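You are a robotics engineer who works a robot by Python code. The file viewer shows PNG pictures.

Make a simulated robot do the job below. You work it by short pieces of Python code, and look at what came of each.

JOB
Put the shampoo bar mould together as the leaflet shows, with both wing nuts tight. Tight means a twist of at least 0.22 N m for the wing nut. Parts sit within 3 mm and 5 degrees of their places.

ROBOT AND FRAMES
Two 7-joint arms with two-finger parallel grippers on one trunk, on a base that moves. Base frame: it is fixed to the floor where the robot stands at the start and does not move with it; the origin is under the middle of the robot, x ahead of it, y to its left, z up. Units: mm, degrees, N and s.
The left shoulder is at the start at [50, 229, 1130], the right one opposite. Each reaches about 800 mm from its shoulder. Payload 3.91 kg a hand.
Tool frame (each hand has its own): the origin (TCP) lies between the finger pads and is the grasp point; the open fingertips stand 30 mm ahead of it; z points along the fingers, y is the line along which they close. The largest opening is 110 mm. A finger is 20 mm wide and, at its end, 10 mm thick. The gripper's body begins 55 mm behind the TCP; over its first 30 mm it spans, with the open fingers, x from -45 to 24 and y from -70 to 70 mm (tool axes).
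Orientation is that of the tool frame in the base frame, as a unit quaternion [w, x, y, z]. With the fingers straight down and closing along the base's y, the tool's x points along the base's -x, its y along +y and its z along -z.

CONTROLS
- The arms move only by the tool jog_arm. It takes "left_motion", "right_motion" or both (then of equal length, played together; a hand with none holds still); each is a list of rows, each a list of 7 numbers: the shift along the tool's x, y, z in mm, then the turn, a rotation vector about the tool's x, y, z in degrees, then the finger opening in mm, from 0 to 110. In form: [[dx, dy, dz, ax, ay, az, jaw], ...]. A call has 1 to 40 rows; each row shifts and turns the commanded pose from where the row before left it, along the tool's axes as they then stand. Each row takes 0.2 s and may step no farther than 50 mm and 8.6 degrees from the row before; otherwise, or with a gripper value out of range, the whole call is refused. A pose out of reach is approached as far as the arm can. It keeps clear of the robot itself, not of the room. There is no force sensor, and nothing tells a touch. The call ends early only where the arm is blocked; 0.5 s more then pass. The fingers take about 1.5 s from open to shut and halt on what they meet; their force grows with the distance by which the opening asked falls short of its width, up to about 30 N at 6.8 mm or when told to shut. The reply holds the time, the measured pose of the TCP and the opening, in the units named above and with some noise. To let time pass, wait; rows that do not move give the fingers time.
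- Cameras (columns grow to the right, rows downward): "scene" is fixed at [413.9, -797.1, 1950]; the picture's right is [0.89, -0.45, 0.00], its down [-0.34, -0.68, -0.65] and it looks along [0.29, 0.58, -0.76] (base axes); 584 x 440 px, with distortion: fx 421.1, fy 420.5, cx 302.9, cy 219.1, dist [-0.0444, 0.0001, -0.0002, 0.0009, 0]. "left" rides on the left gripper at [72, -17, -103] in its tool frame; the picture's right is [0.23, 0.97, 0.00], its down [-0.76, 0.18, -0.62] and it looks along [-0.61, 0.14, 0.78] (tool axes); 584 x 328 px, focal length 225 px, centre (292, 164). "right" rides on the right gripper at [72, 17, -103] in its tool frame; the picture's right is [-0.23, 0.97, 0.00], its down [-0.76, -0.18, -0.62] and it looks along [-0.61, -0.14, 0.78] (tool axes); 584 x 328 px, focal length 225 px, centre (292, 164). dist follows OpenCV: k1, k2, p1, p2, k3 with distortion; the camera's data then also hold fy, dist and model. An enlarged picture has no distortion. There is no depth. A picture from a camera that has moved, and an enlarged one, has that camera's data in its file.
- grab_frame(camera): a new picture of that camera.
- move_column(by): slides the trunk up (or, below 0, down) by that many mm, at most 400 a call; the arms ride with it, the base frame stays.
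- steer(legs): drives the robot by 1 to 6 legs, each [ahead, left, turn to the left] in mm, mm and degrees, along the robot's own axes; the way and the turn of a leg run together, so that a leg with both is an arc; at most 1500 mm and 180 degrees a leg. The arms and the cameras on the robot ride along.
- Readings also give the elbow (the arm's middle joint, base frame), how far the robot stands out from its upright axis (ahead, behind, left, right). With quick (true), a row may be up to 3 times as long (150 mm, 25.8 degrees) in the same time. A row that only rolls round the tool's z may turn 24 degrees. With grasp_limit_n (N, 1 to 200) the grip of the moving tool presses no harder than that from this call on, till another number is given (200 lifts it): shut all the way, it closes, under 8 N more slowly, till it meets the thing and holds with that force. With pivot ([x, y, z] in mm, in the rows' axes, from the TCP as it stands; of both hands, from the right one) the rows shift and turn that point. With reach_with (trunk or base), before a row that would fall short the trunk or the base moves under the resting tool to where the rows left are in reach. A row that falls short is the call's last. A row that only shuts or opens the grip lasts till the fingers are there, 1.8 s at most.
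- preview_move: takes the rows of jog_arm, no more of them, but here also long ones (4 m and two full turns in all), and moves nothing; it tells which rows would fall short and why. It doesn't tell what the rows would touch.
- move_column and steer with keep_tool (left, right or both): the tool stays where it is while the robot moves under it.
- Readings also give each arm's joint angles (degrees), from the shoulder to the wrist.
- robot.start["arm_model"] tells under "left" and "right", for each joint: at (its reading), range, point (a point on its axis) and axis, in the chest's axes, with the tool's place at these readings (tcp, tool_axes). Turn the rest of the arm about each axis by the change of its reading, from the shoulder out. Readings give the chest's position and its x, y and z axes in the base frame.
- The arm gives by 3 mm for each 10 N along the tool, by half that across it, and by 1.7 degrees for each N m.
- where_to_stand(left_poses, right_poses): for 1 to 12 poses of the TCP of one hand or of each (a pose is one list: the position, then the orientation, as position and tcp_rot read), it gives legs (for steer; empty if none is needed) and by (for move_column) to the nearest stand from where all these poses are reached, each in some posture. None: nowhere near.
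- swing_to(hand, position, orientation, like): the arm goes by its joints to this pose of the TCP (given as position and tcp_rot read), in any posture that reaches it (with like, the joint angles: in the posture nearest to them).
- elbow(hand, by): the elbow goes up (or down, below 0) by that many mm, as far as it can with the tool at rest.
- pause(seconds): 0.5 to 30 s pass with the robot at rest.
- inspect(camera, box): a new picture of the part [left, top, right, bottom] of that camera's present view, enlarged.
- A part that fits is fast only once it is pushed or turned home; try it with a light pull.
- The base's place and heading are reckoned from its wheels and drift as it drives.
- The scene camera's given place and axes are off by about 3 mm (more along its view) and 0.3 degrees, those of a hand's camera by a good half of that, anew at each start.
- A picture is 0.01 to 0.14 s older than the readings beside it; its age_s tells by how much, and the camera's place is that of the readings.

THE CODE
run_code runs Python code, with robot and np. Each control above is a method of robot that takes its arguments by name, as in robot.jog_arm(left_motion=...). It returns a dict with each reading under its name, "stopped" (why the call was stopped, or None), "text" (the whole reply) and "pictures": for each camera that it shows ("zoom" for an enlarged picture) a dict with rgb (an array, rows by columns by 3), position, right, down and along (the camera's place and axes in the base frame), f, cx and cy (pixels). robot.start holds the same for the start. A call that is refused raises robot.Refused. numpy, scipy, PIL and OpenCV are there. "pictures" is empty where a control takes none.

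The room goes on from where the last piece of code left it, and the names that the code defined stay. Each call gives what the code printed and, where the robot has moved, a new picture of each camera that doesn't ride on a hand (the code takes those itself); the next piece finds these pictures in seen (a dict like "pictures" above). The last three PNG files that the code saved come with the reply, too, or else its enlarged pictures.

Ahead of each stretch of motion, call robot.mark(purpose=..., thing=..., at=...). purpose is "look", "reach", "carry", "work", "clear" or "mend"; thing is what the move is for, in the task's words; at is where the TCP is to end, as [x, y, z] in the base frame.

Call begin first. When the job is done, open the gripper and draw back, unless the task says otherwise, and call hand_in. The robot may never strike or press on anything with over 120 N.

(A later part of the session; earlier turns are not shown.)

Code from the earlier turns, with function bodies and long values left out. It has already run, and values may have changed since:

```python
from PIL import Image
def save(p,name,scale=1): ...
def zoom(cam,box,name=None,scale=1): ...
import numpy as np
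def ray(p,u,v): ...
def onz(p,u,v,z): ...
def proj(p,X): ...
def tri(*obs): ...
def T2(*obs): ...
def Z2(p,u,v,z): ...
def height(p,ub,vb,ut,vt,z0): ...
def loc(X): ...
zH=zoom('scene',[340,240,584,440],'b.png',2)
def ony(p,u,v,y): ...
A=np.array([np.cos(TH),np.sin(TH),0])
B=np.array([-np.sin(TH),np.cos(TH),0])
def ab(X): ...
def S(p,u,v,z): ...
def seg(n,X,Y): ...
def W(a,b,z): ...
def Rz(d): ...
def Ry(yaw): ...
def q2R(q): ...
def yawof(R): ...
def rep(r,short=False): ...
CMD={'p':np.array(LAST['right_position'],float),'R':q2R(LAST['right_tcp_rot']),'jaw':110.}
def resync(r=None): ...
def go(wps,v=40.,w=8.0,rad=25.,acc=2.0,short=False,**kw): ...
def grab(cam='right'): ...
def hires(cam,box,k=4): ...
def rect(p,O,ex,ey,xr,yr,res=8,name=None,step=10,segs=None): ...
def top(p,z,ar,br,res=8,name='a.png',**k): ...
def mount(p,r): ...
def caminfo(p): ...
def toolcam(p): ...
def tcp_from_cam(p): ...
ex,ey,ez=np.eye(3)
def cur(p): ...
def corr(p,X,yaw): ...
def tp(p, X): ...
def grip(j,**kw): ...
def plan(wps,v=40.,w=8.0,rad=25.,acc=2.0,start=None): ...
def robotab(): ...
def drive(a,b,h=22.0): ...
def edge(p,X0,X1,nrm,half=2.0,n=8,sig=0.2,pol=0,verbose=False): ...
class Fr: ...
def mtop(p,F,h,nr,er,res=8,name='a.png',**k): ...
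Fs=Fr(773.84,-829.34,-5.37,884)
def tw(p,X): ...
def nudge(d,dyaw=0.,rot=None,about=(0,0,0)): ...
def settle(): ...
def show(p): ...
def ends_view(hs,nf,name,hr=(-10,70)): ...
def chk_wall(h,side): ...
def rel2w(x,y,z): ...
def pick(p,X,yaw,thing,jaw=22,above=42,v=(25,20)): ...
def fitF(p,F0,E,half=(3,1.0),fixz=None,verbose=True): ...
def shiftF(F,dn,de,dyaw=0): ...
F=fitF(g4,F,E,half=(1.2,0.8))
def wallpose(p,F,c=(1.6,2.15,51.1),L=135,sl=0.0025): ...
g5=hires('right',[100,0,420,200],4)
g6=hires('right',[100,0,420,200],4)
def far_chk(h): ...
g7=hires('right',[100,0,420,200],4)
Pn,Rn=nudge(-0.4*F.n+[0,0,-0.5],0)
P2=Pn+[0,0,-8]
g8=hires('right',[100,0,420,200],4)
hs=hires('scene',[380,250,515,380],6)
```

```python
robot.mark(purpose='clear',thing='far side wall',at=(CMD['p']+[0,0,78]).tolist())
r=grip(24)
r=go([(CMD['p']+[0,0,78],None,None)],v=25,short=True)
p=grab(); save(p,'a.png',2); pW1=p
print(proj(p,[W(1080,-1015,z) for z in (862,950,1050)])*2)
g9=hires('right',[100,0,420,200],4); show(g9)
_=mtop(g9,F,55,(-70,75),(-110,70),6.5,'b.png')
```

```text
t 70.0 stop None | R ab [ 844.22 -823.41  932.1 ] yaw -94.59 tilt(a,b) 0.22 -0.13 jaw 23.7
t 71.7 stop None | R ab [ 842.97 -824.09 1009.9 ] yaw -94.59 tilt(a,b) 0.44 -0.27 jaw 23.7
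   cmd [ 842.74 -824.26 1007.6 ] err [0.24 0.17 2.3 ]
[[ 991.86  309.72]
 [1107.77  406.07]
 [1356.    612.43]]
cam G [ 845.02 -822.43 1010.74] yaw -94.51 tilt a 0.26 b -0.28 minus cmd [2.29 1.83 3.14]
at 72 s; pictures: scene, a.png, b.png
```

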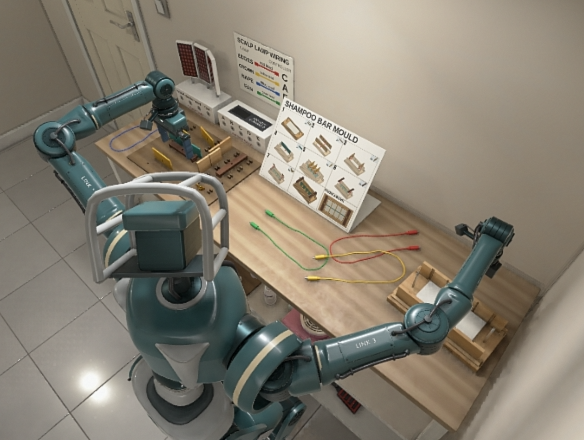

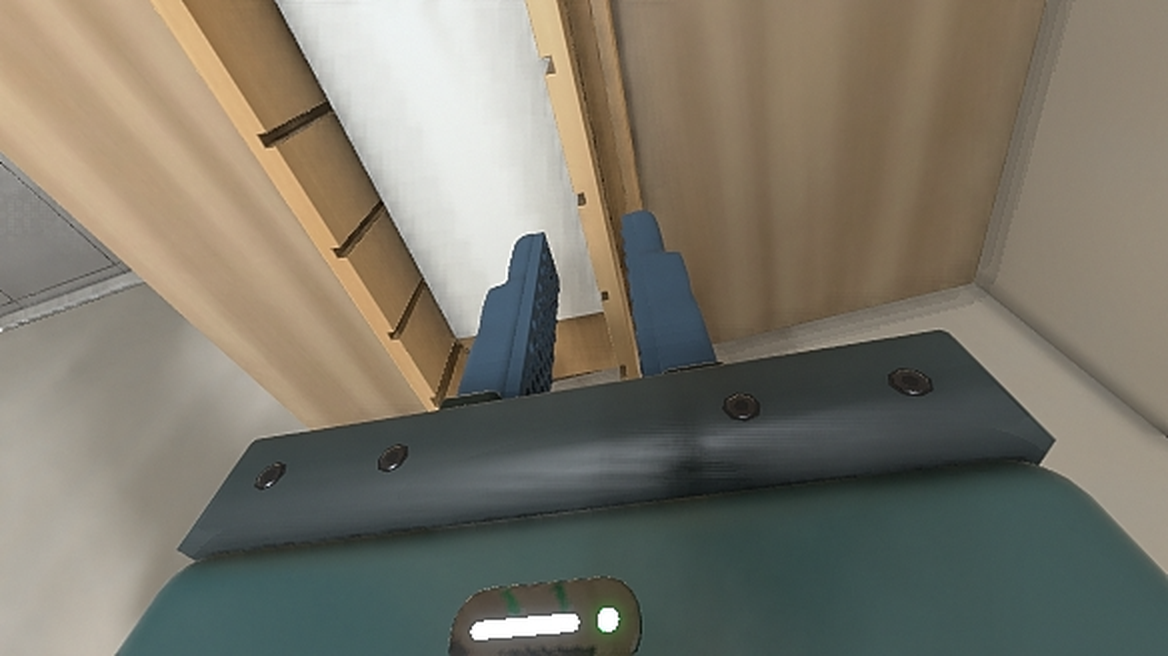

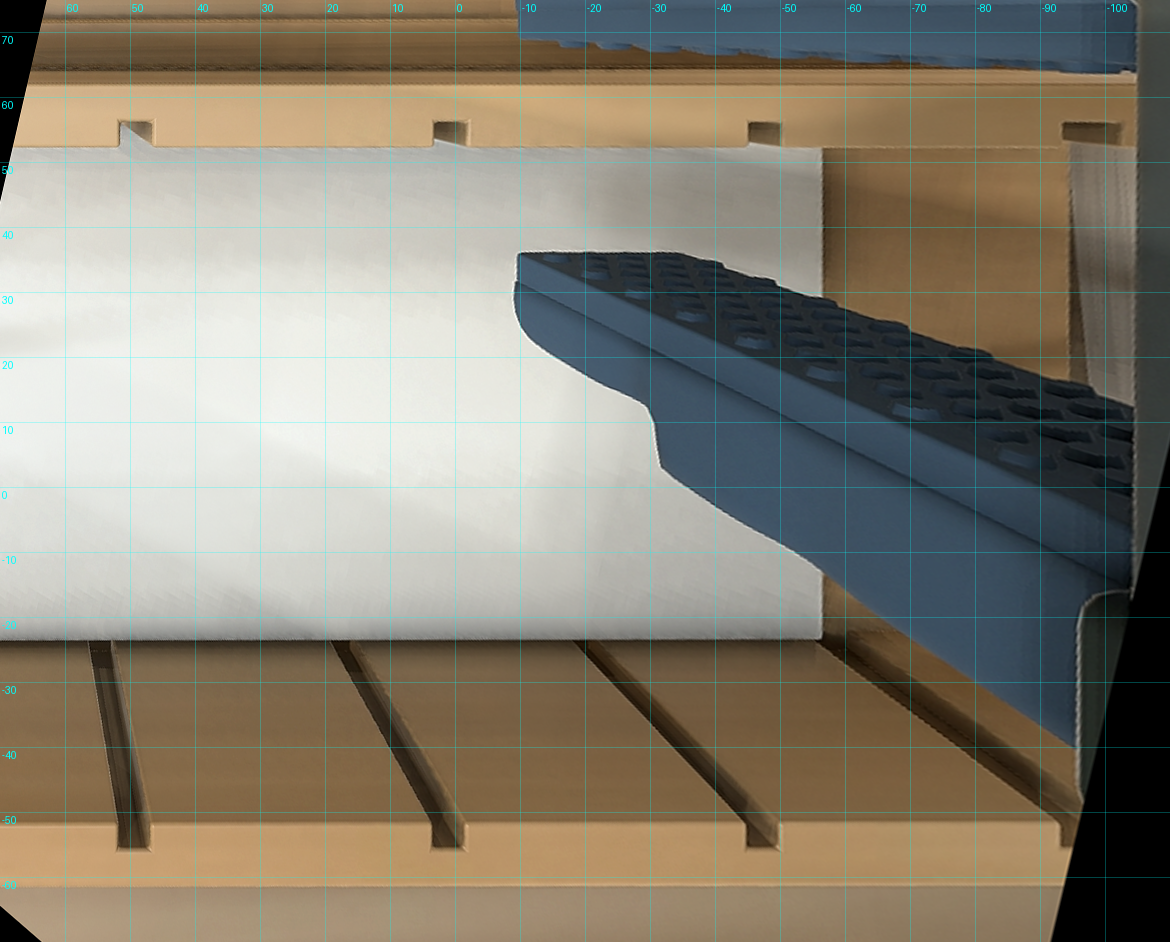

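```python
def ray2(p,Fx,u,v):
    o,d=ray(p,u,v); o2=Fx.loc(o); d2=Fx.loc(o+d)-o2; return o2,d2
zw=zoom('right',[460,110,584,240],'a.png',2); zs=zoom('scene',[500,220,584,320],'b.png',2)
for (u,v) in [(1168,437),(1060,354)]:
  for (u2,v2) in [(1137,0),(1000,148)]:
    o1,d1=ray2(pW1,F,u/2,v/2); o2,d2=ray2(zH,Fs,u2/2,v2/2)
    t=np.linalg.solve(np.c_[d1[:2],-d2[:2]],(o2-o1)[:2]); X=o1+t[0]*d1; print(X, ab(Fs(*X)))
print('stud',ab(Fs(0,-119,0)))
for uv in [(976,284),(718,345),(1046,0)]: print('table edge',ab(Fs(*F.loc(Z2(pW1,*uv,863)))))
```

```text
[ 310.99 -168.52   91.71] [ 1067.7  -1026.22   975.71]
[ 307.13 -164.65   93.92] [ 1064.21 -1022.01   977.92]
[ 309.08 -168.44   30.41] [ 1065.8  -1025.97   914.41]
[ 305.26 -164.58   33.6 ] [ 1062.36 -1021.77   917.6 ]
stud [ 762.7  -947.82  884.  ]
table edge [ 1047.42 -1001.95   864.  ]
table edge [  877.87 -1000.83   864.  ]
table edge [1046.54 -841.37  864.  ]
at 72 s; pictures: a.png, b.png
```

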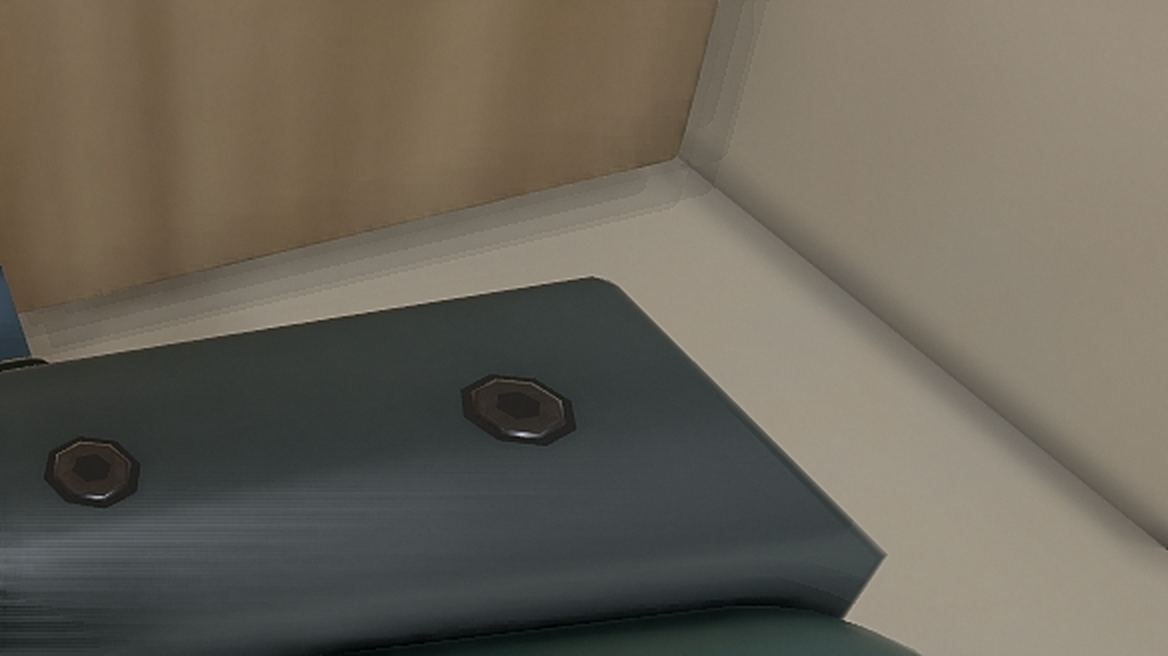

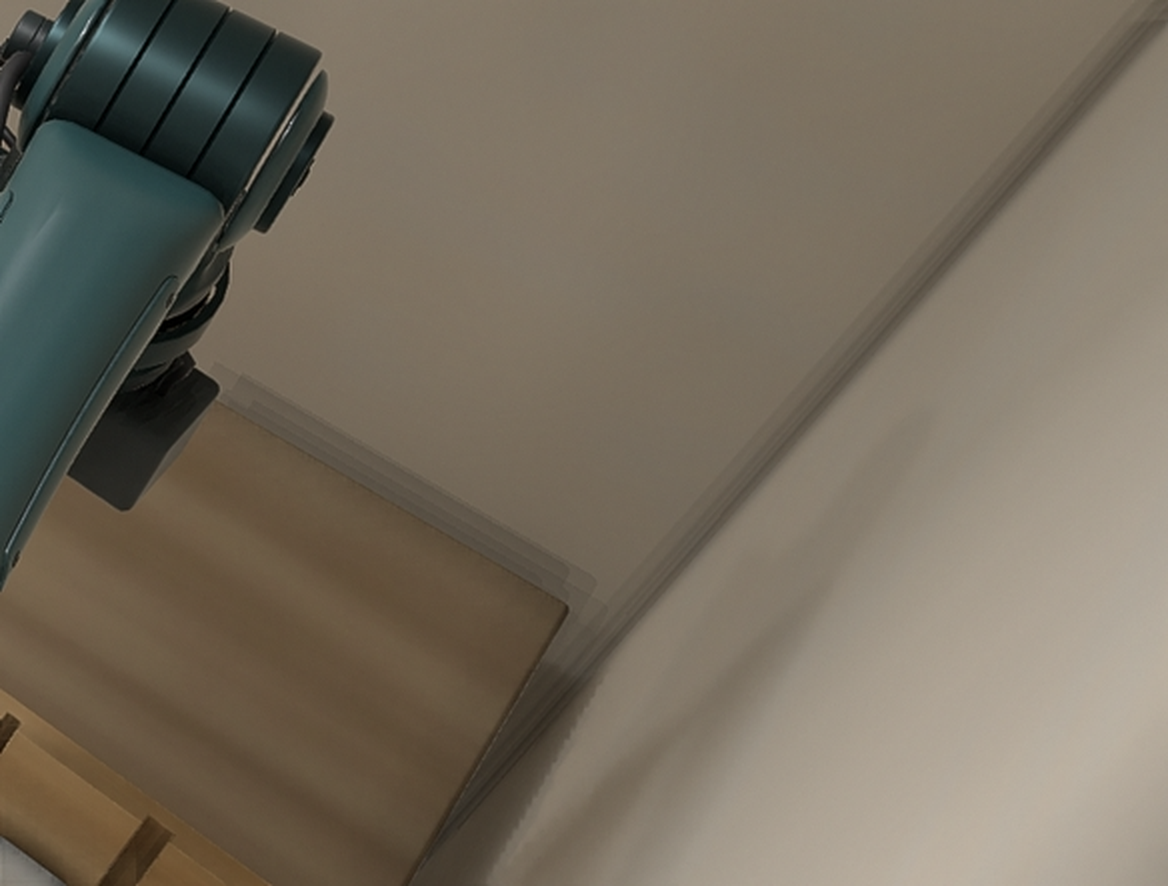

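```python
for (u,v) in [(1168,548),(720,192)]:
  for (u2,v2) in [(1168,28),(610,652),(460,822)]:
    o1,d1=ray2(zw,F,u/2,v/2); o2,d2=ray2(zs,Fs,u2/2,v2/2)
    t=np.linalg.solve(np.c_[d1[:2],-d2[:2]],(o2-o1)[:2]); X=o1+t[0]*d1; print(X, ab(Fs(*X)))
zh=zoom('scene',[440,205,530,295],'a.png',2)
```

```text
[ 314.75 -172.39   89.62] [ 1071.08 -1030.43   973.62]
[ 311.87 -169.5    91.27] [ 1068.48 -1027.29   975.27]
[ 311.33 -168.97   91.58] [ 1068.   -1026.7    975.58]
[ 314.19 -172.36  -34.18] [ 1070.52 -1030.35   849.82]
[ 311.32 -169.48  -31.07] [ 1067.94 -1027.21   852.93]
[ 310.79 -168.94  -30.49] [ 1067.45 -1026.63   853.51]
at 72 s; pictures: a.png
```

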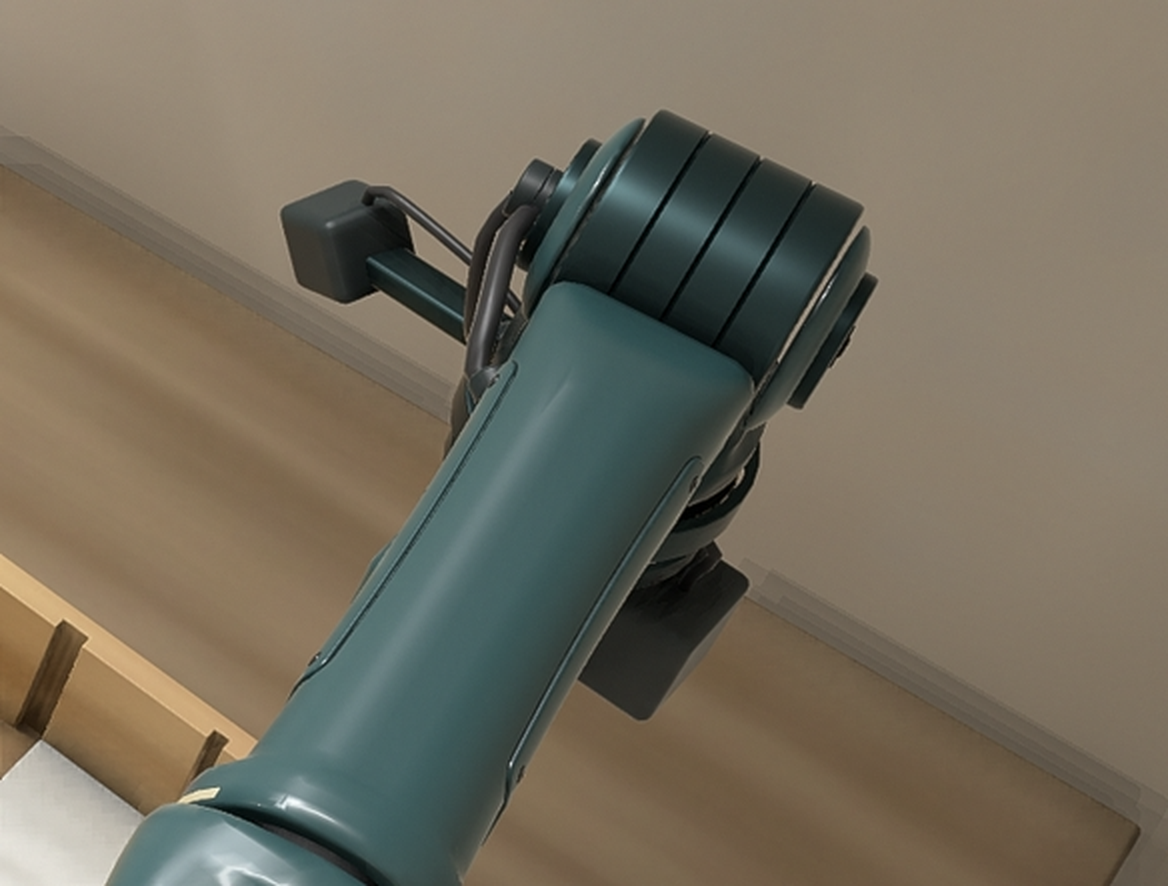

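```python
robot.mark(purpose='reach',thing='right end wall',at=W(845,172,920).tolist())
rb=robotab()[0]
r=go([(W(790,-700,1005),-120,None),(W(775,rb[1]-55,992),-177.5,None)],v=45,rad=60)
r=drive(241,172+55); settle()
k1=hires('right',[200,0,440,200],4); show(k1); save(k1,'a.png')
_=top(k1,923,(720,860),(110,240),8,'b.png')
```

```text
t 74.8 stop None | R ab [ 776.49 -477.98  992.3 ] yaw -177.63 tilt(a,b) 0.02 -0.58 jaw 23.7
   joints [ 98.7  15.1 -95.4  70.2 -81.5  90.4  52.6] elbow [ 589.17 -708.28 1182.4 ] robot [ 235.14 -424.39] 0.1 chest z 1135.4 out [642.0, 295.0, 542.0, 356.0]
   cmd [ 775.   -479.39  992.  ] err [1.49 1.41 0.3 ]
t 81.0 stop None | R ab [783.41 164.62 992.4 ] yaw -177.29 tilt(a,b) 0.15 -0.49 jaw 23.7
   joints [ 98.7  15.1 -95.3  70.2 -81.5  90.3  52.4] elbow [ 594.07  -66.16 1180.2 ] robot [242.25 218.13] 0.6 chest z 1134.8 out [642.0, 295.0, 542.0, 356.0]
   cmd [783.61 165.01 992.  ] err [-0.19 -0.4   0.4 ] yaw -177.30
cam G [785.84 164.03 993.2 ] yaw -177.17 tilt a 0.01 b -0.46 minus cmd [ 2.23 -0.99  1.2 ]
at 82 s; pictures: scene, a.png, b.png
```

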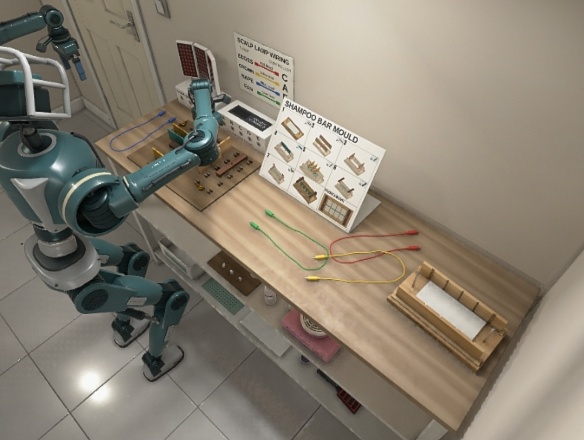

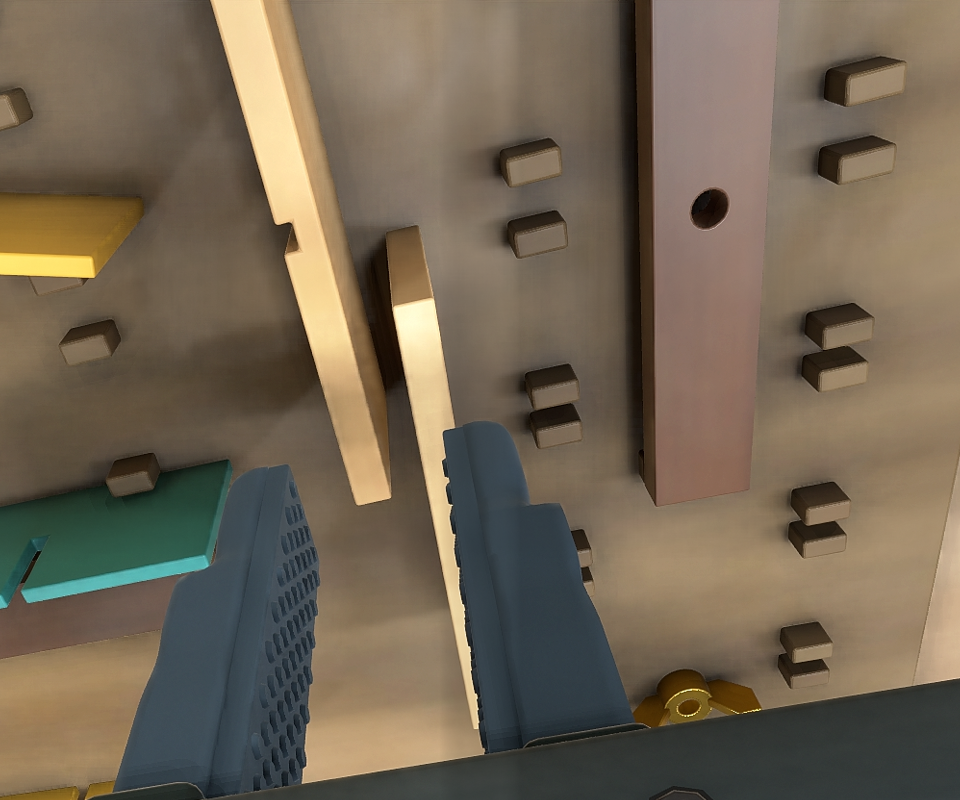

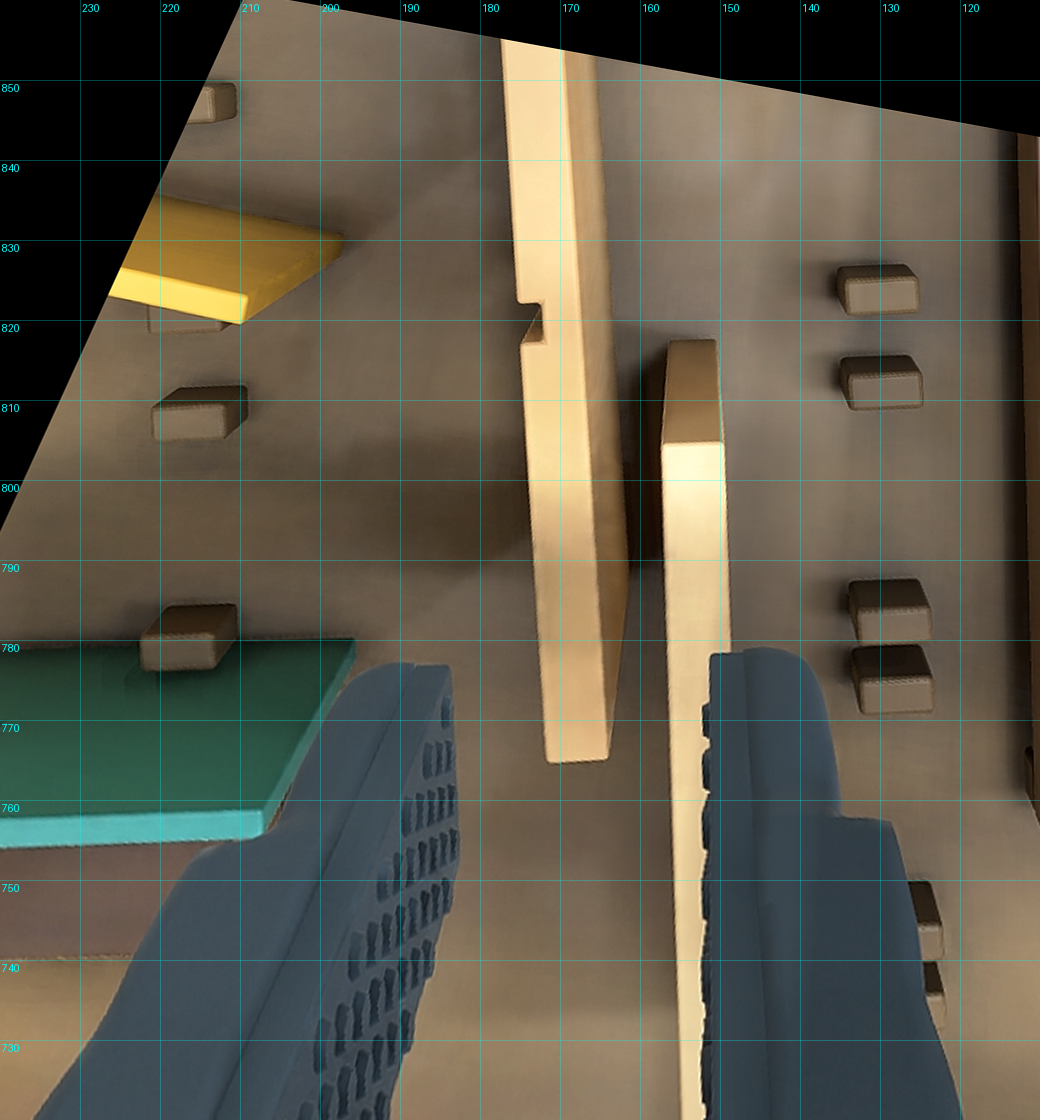

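```python
hs=hires('scene',[380,250,515,380],6)
_=mtop(hs,Fs,55,(40,70),(-140,140),4.2,'a.png')
for e0 in (-103.6,-94.6,-50.8,-45.8,-2.5,2.5,45.8,50.8,94.6,103.6):
    o=edge(hs,Fs(52,e0,15),Fs(52,e0,50),Fs.e,half=1.5,sig=0.35); print(e0,(e0+o[:2]).round(2),end='; ')
print()
r=pick(k1,W(839.8,172.6,920),-176.3,'right end wall',24,above=45,v=(30,20))
k2=hires('right',[220,0,400,200],4); show(k2)
_=rect(toolcam(k2),np.array([0,0,-3.]),ey,ex,(-35,35),(-25,70),10,'b.png',step=5)
```

```text
-103.6 [-103.3  -103.29]; -94.6 [-94.57 -94.61]; -50.8 [-50.88 -50.92]; -45.8 [-46.73 -45.72]; -2.5 [-2.39 -2.41]; 2.5 [2.84 2.65]; 45.8 [46.08 46.  ]; 50.8 [51.39 51.17]; 94.6 [94.6  94.55]; 103.6 [103.67 103.56]; 
t 83.3 stop None | R ab [838.57 173.28 917.5 ] yaw -176.23 tilt(a,b) 0.06 -0.36 jaw 23.7
   cmd [837.57 173.59 918.8 ] err [ 1.  -0.3 -1.3]
cam G [839.75 173.36 918.38] yaw -176.25 tilt a 0.04 b -0.42 minus cmd [ 2.17 -0.22 -0.42]
at 83 s; pictures: scene, a.png, b.png
```

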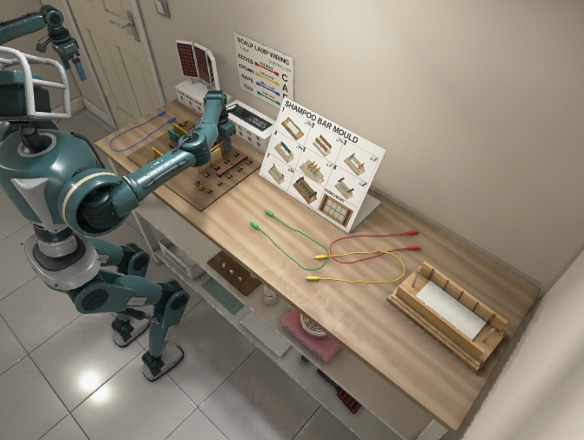

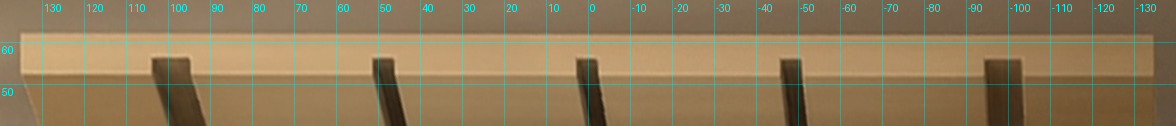

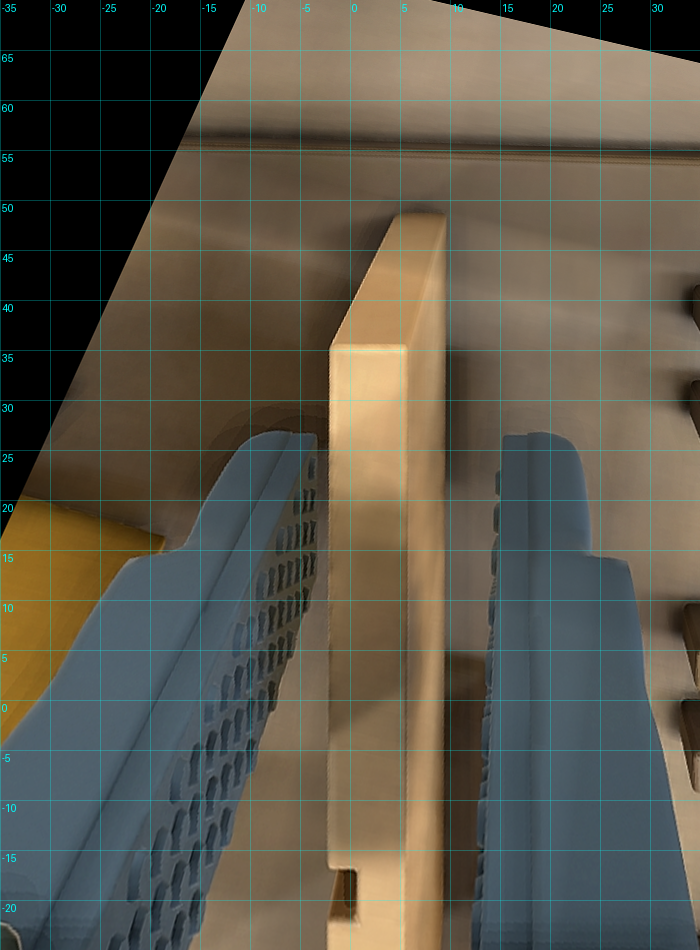

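```python
r=grip(0)
robot.mark(purpose='carry',thing='right end wall',at=W(800,-918,934).tolist())
r=go([(CMD['p']+[0,0,20],None,None),(CMD['p']+[0,0,85],None,None),(W(780,173,1030),None,None)],v=[12,30,30],short=True)
assert r['right_opening']>5
r=drive(243,-420)
assert r['right_opening']>5 and not r['stopped']
r=go([(W(800,-895,1025),-184.6,None)],v=42); settle()
k3=hires('right',[140,0,440,200],4); show(k3); save(k3,'a.png',0.9)
_=mtop(k3,F,55,(-70,90),(-150,0),7,'b.png')
```

```text
t 84.1 stop None | R ab [838.54 173.19 917.5 ] yaw -176.23 tilt(a,b) 0.06 -0.36 jaw 7.5
t 86.1 stop None | R ab [ 780.43  173.26 1030.5 ] yaw -176.23 tilt(a,b) 0.06 -0.36 jaw 7.1
   cmd [ 780.  173. 1030.] err [0.43 0.26 0.5 ]
t 92.0 stop None | R ab [ 781.76 -460.92 1029.7 ] yaw -175.87 tilt(a,b) -0.07 -0.45 jaw 7.1
   joints [101.6  13.6 -92.9  68.5 -79.7  94.3  51.6] elbow [ 596.06 -693.38 1197.  ] robot [ 243.27 -416.02] 0.7 chest z 1136.3 out [639.0, 295.0, 542.0, 347.0]
   cmd [ 780.82 -460.73 1030.  ] err [ 0.94 -0.19 -0.3 ] yaw -176.13
t 95.0 stop None | R ab [ 802.31 -892.97 1028.9 ] yaw -184.06 tilt(a,b) -0.27 -0.64 jaw 7.1
   joints [102.5  50.9 -96.3  50.  -86.9  97.9   3.7] elbow [ 506.43 -869.31 1177.7 ] robot [ 243.25 -415.8 ] 0.7 chest z 1132.4 out [652.0, 295.0, 542.0, 542.0]
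   cmd [ 800. -895. 1025.] err [2.31 2.03 3.9 ]
cam G [ 803.33 -894.89 1029.6 ] yaw -184.21 tilt a -0.17 b -0.63 minus cmd [3.33 0.11 4.6 ]
at 96 s; pictures: scene, a.png, b.png
```

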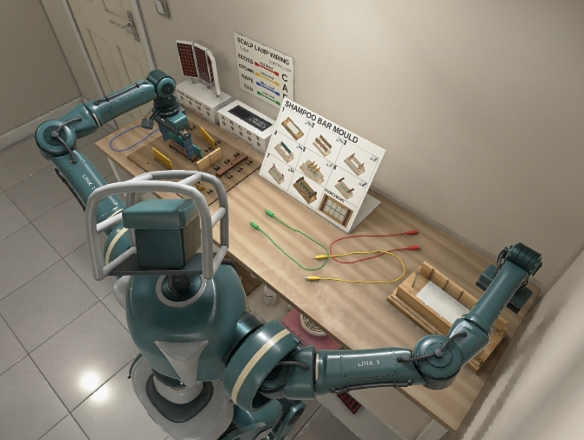

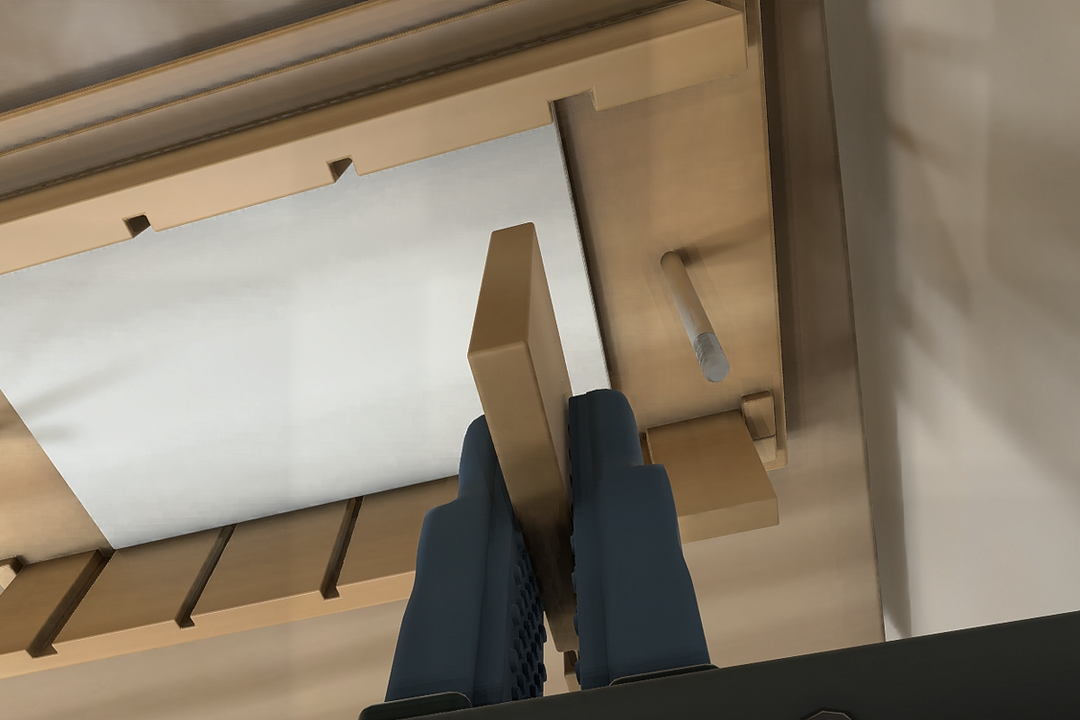

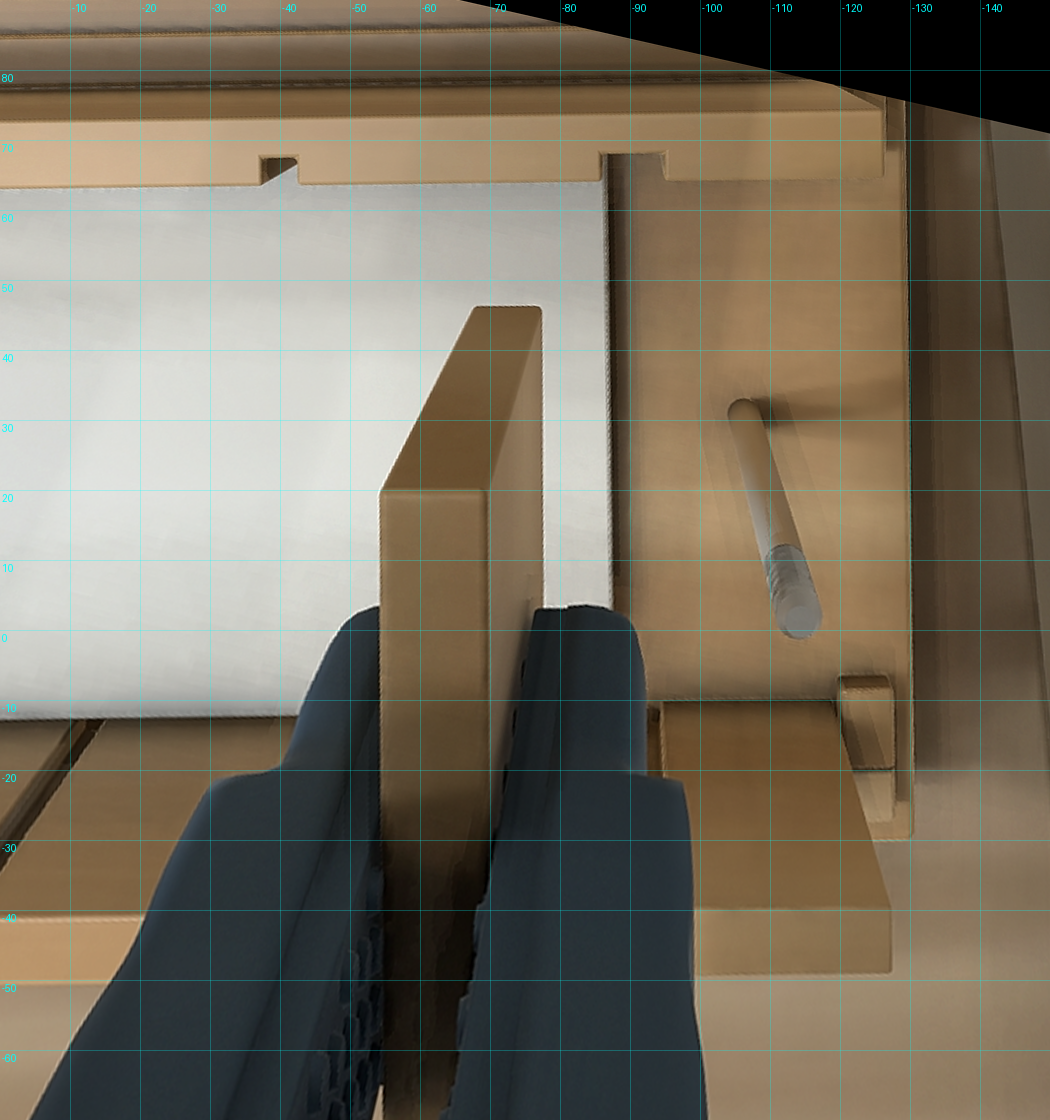

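```python
def groove_edges(side,e0,w):
    n0,n1=(side*52.9,side*55.6)
    return [((n0,e0+s*w/2,55),(n1,e0+s*w/2,55),(0,1,0),0) for s in (-1,1)]
F=shiftF(F,11.8,9.0,0.65)
E=[((52.3,-92,55),(52.3,-53,55),(1,0,0),0),((52.3,-44,55),(52.3,-5,55),(1,0,0),0),((-62.3,-20,55),(-62.3,60,55),(1,0,0),0),((-62.3,-132,55),(-62.3,-110,55),(1,0,0),0),
   ((-51.5,-35,5),(-51.5,85,5),(1,0,0),1),((-35,-94.5,5),(35,-94.5,5),(0,1,0),1),((-48,94.5,5),(-5,94.5,5),(0,1,0),-1)]
F=fitF(k3,F,E,half=(1.5,0.8))
_=mtop(k3,F,55,(40,70),(-140,10),8,'a.png',step=5)
t=toolcam(k3); zt=-2.1;H=55
print('top far side',edge(t,(0,-2,zt),(33,-2,zt),ey,1),'bottom side',edge(t,(5,6,zt+H),(33,6,zt+H),ey,1))
print('top end',edge(t,(35.3,-1,zt),(35.3,5,zt),ex,1,n=4),'bot end',edge(t,(35.3,-1,zt+H),(35.3,5,zt+H),ex,1,n=4))
print('vert',edge(t,(35.3,-2,3),(35.3,-2,50),ey,1),edge(t,(35.3,6,3),(35.3,6,50),ey,1))
_=rect(t,np.array([0,0,zt]),ey,ex,(-10,15),(-25,55),14,'b.png',step=5); I1=np.array(Image.open('b.png'))
_=rect(t,np.array([0,0,zt+H]),ey,ex,(-10,15),(-25,55),14,'b.png',step=5); Image.fromarray(np.hstack([I1,np.array(Image.open('b.png'))])).save('b.png')
```

```text
Fr(799.37,-810.75,-4.002,881.63) res [-0.05 -0.11 -0.11 -0.17 -0.04  0.    0.15  0.15  0.28  0.1   0.16  0.13 -0.22 -0.36] rms [0.01 0.01 0.02 0.   0.01 0.02 0.01]
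top far side [-0.22 -0.25  0.05] bottom side [-0.11 -0.04  0.01]
top end [-0.48 -0.48  0.  ] bot end [-0.09 -0.13  0.01]
vert [0.19 0.3  0.01] [-0.09  0.29  0.08]
at 96 s; pictures: a.png, b.png
```

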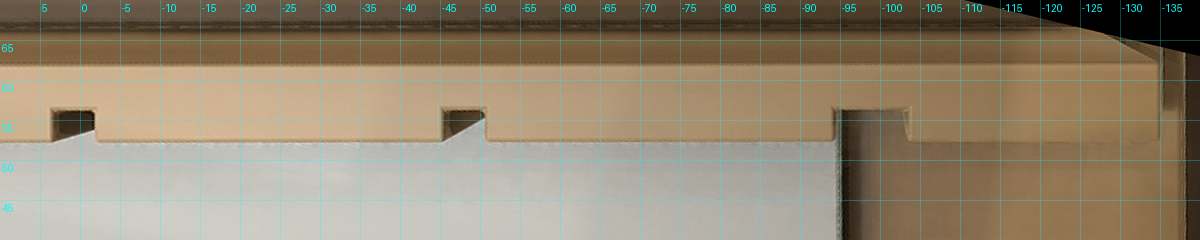

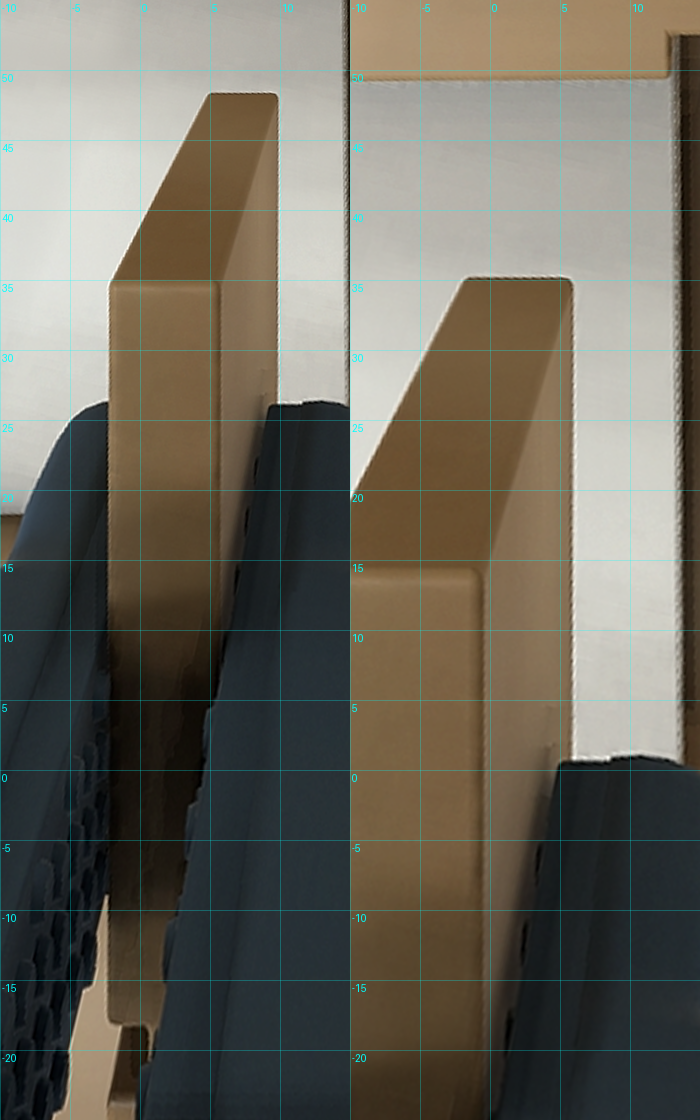

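```python
def place_cmd(p,F,Xt,target,yaw,tilt=(0,0),slope=0.0025):
    """command that puts tool point Xt at mould point target; yaw relative to the mould; takes out the measured tilt"""
    G,R=cur(p); z=R[:,2]
    dy=(F.yaw+yaw+np.degrees(slope))-yawof(R); dy=(dy+180)%360-180
    want=np.array([0,0,-1.])+np.radians(tilt[0])*A+np.radians(tilt[1])*B
    rot=np.degrees(np.cross(z,want)); rot[2]=0
    d=F(*target)-tw(p,Xt); print('shift',F.loc(F(0,0,0)+d),'dyaw %.2f'%dy,'rot(a,b)',ab(rot)[:2])
    return nudge(d,dy,rot=rot,about=Xt)
XE=(35.2,2.05,52.9)
Pn,Rn=place_cmd(k3,F,XE,(55.7,-98.6,59.5),-180,tilt=(0,-0.1))
robot.mark(purpose='carry',thing='right end wall',at=(Pn-[0,0,59]).tolist())
r=go([(Pn+[0,0,14],Rn,None),(Pn,None,None)],v=[15,8],rad=10); settle()
k4=hires('right',[140,0,440,200],4); show(k4); save(k4,'a.png',0.9)
print(F.loc(tw(k4,XE)))
_=mtop(k4,F,55,(10,70),(-135,-40),12,'b.png',step=5)
```

```text
shift [ 11.5  -14.47 -35.49] dyaw 0.35 rot(a,b) [ 0.53 -0.17]
t 97.0 stop None | R ab [ 812.37 -909.98  992.7 ] yaw -184.17 tilt(a,b) 0.47 0.01 jaw 7.1
   joints [ 97.9  49.2 -96.   43.5 -86.5  93.3  -0.9] elbow [ 515.61 -860.73 1161.6 ] robot [ 243.21 -415.89] 0.7 chest z 1132.4 out [661.0, 295.0, 542.0, 559.0]
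   cmd [ 810.27 -910.94  989.45] err [2.1  0.96 3.25]
cam G [ 814.08 -911.81  993.92] yaw -184.09 tilt a 0.40 b 0.04 minus cmd [ 3.81 -0.87  4.47]
[ 56.59 -99.53  59.63]
at 98 s; pictures: scene, a.png, b.png
```

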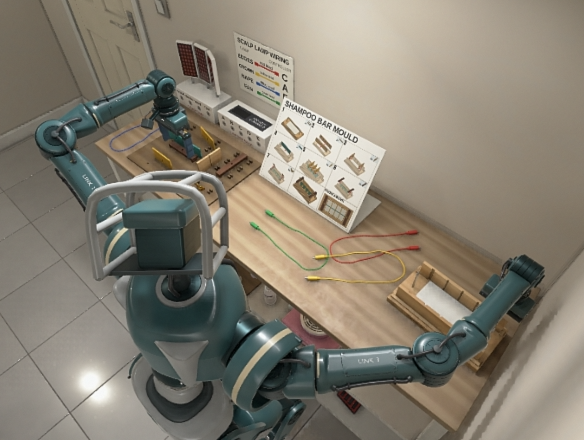

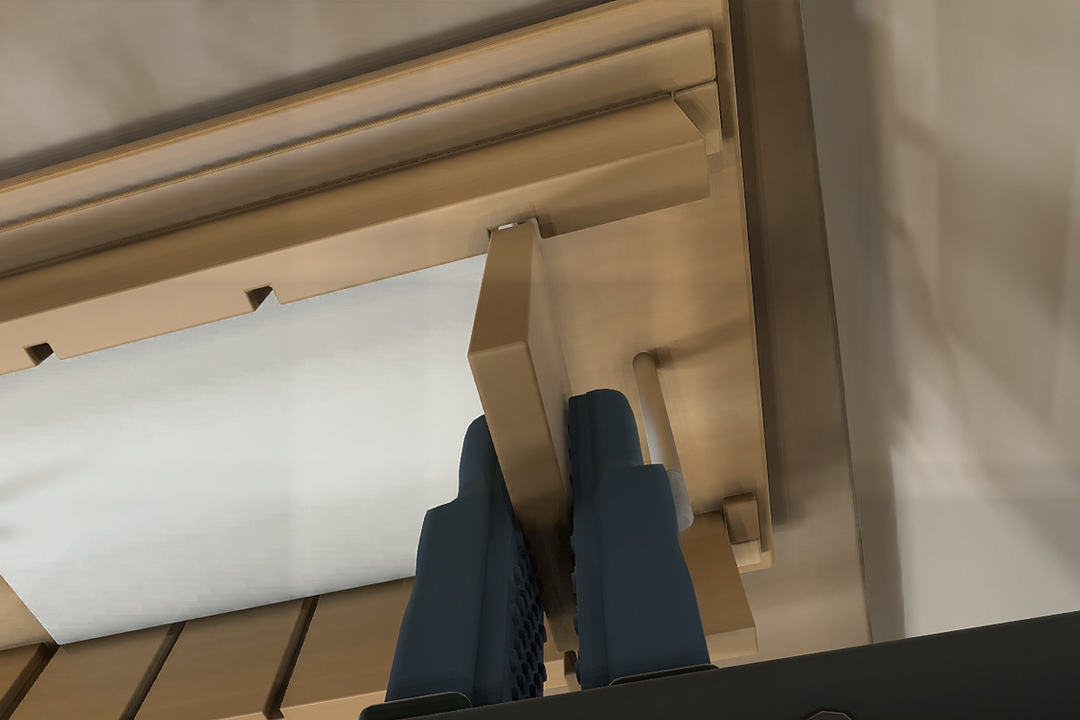

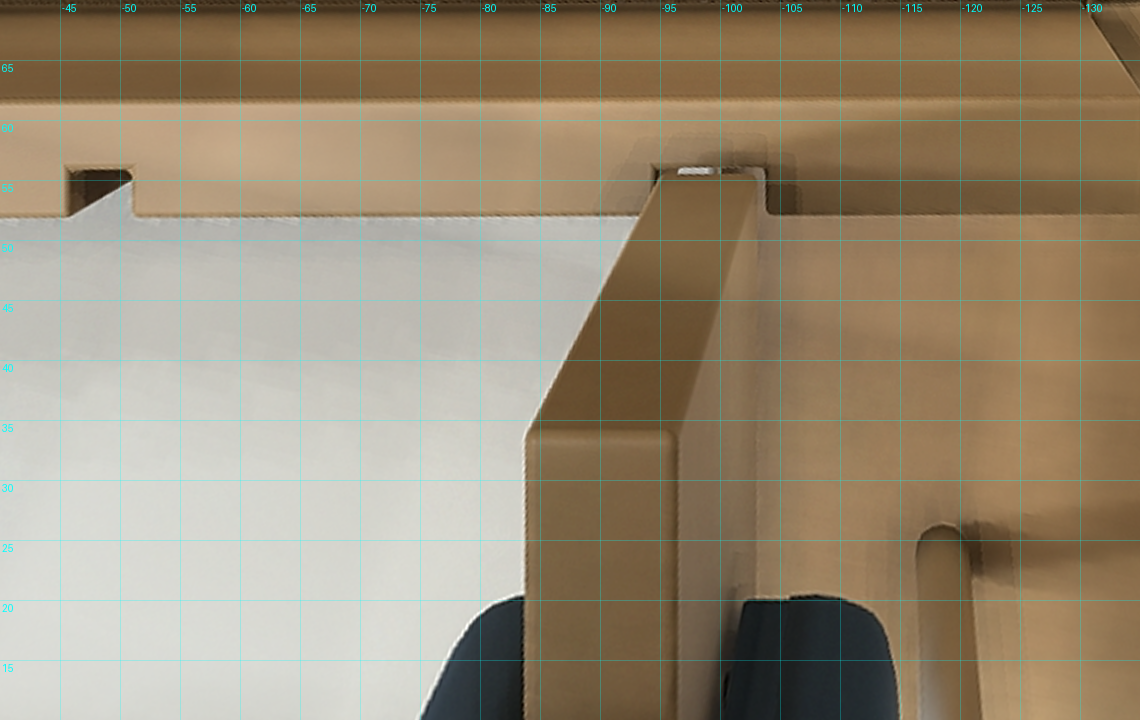

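```python
E=[((52.3,-90,55),(52.3,-53,55),(1,0,0),0),((52.3,-44,55),(52.3,-5,55),(1,0,0),0),((52.3,-132,55),(52.3,-107,55),(1,0,0),0),((-62.3,-132,55),(-62.3,-126,55),(1,0,0),0),
   ((-51.5,-55,5),(-51.5,85,5),(1,0,0),1)]+groove_edges(1,0,5)+groove_edges(1,-48.5,5)+groove_edges(1,-99,9)[:1]+[((53,-135,55),(61,-135,55),(0,1,0),0)]
F=fitF(k4,F,E,half=(1.2,0.6))
def endchk(p,F,XE,L=110.5):
    a_=F.loc(tw(p,XE)); b_=F.loc(tw(p,np.array(XE)-[L,L*0.0025,0])); print('far end',a_,'near end',b_); return a_,b_
endchk(k4,F,XE)
_=mtop(k4,F,55,(45,65),(-120,-40),15,'b.png',step=5)
_=mtop(k4,F,55,(-70,-40),(-140,0),8,'a.png',step=5)
```

```text
Fr(798.91,-810.81,-3.867,881.92) res [-0.04 -0.04 -0.08 -0.08  0.04  0.04  0.   -0.02  0.27  0.07 -0.08 -0.04 -0.37 -0.37  0.14  0.03 -0.27 -0.21  0.35  0.35  0.33  0.31] rms [0.   0.   0.   0.02 0.02 0.03 0.02 0.02 0.01 0.   0.2 ]
far end [ 56.81 -99.57  59.34] near end [-53.68 -98.86  58.58]
at 98 s; pictures: b.png, a.png
```

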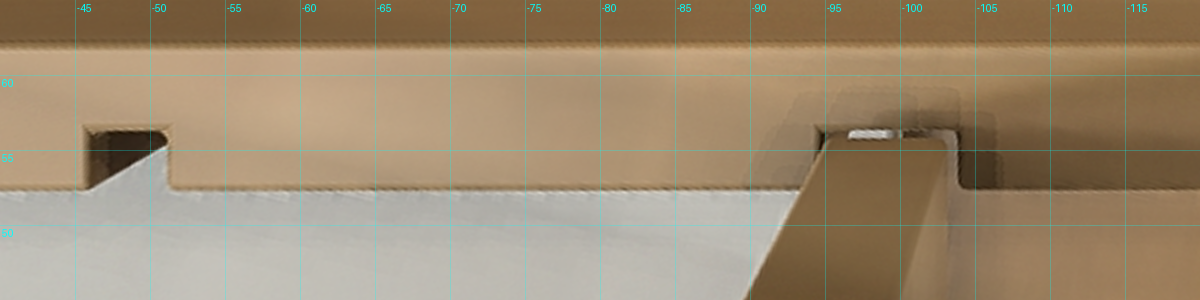

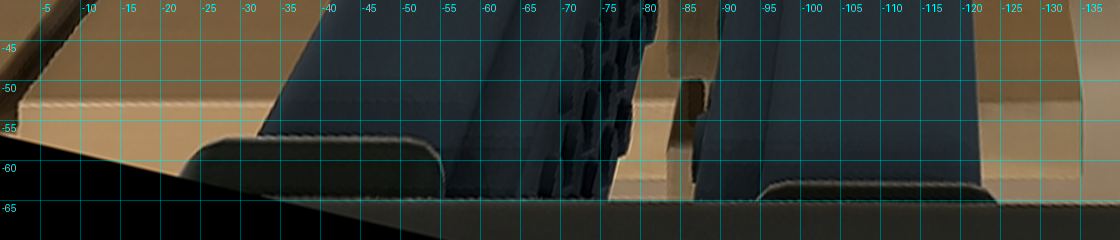

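```python
Pn,Rn=nudge(-1.1*F.n+[0,0,-2.2],0.15,about=(-20,0,53))
r=go([(Pn,Rn,None)],v=3,short=True); settle()
k5=hires('right',[140,0,440,200],4); show(k5)
F=fitF(k5,F,E,half=(2,0.6)); endchk(k5,F,XE)
_=mtop(k5,F,55,(40,65),(-120,-40),15,'b.png',step=5)
```

```text
t 98.2 stop None | R ab [ 810.79 -909.88  991.8 ] yaw -184.17 tilt(a,b) 0.47 0.01 jaw 7.1
   cmd [ 809.18 -910.81  987.25] err [1.61 0.93 4.55]
cam G [ 811.78 -912.61  992.49] yaw -184.13 tilt a 0.42 b 0.00 minus cmd [ 2.6  -1.8   5.24]
Fr(798.21,-811.75,-3.946,882.11) res [-0.02 -0.11 -0.1  -0.17  0.06  0.02  0.4  -0.06  0.35  0.15 -0.05 -0.09 -0.42 -0.39 -0.03 -0.03 -0.37 -0.32  0.16  0.13  0.15  0.24] rms [0.01 0.01 0.01 0.13 0.01 0.02 0.01 0.02 0.01 0.02 0.02]
far end [ 55.37 -99.53  57.74] near end [-55.12 -98.9   56.93]
at 99 s; pictures: scene, b.png
```

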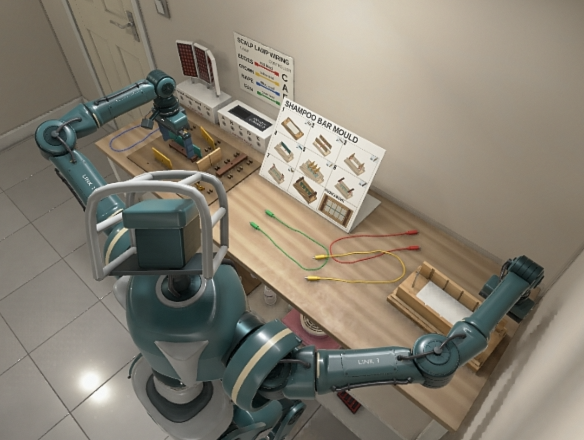

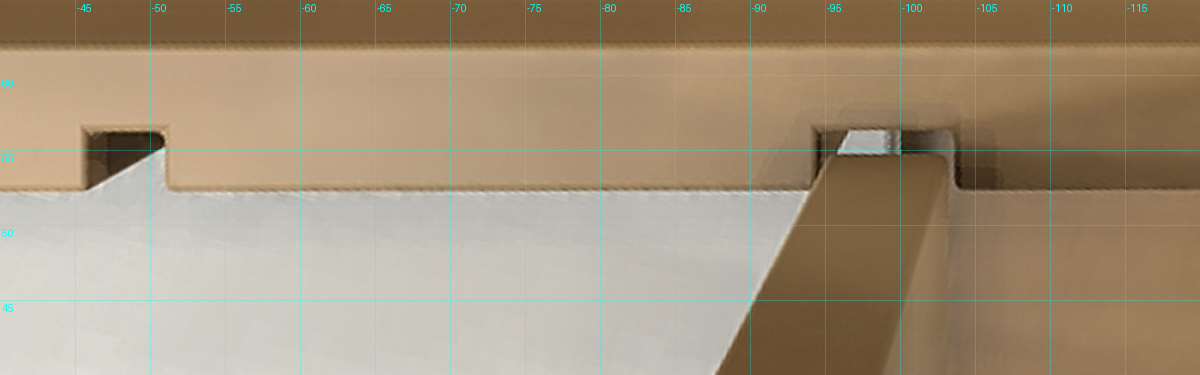

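```python
Pn,Rn=nudge(0.15*F.n+0.2*F.e+[0,0,-0.4],0)
r=go([(Pn,Rn,None),(Pn+[0,0,-5.6],None,None)],v=[0.6,2.5],rad=0.1,short=True); settle()
k6=hires('right',[140,0,440,200],4); show(k6)
F=fitF(k6,F,E,half=(2,0.6)); endchk(k6,F,XE)
_=mtop(k6,F,55,(40,65),(-120,-40),15,'b.png',step=5)
```

```text
t 100.2 stop None | R ab [ 810.96 -909.73  985.1 ] yaw -184.17 tilt(a,b) 0.47 0.01 jaw 7.1
   cmd [ 809.34 -910.63  981.25] err [1.61 0.89 3.85]
cam G [ 811.93 -911.64  985.82] yaw -184.20 tilt a 0.49 b 0.02 minus cmd [ 2.59 -1.01  4.57]
Fr(798.38,-810.81,-4.046,881.89) res [-0.02 -0.12 -0.13 -0.2   0.11  0.02  0.77 -0.29  0.49  0.21 -0.02 -0.09 -0.33 -0.33 -0.03 -0.01 -0.36 -0.34 -0.06  0.53  0.38  0.12] rms [0.01 0.01 0.01 0.3  0.02 0.02 0.   0.02 0.02 0.12 0.02]
far end [ 55.58 -99.41  51.33] near end [-54.92 -98.84  50.4 ]
at 101 s; pictures: scene, b.png
```

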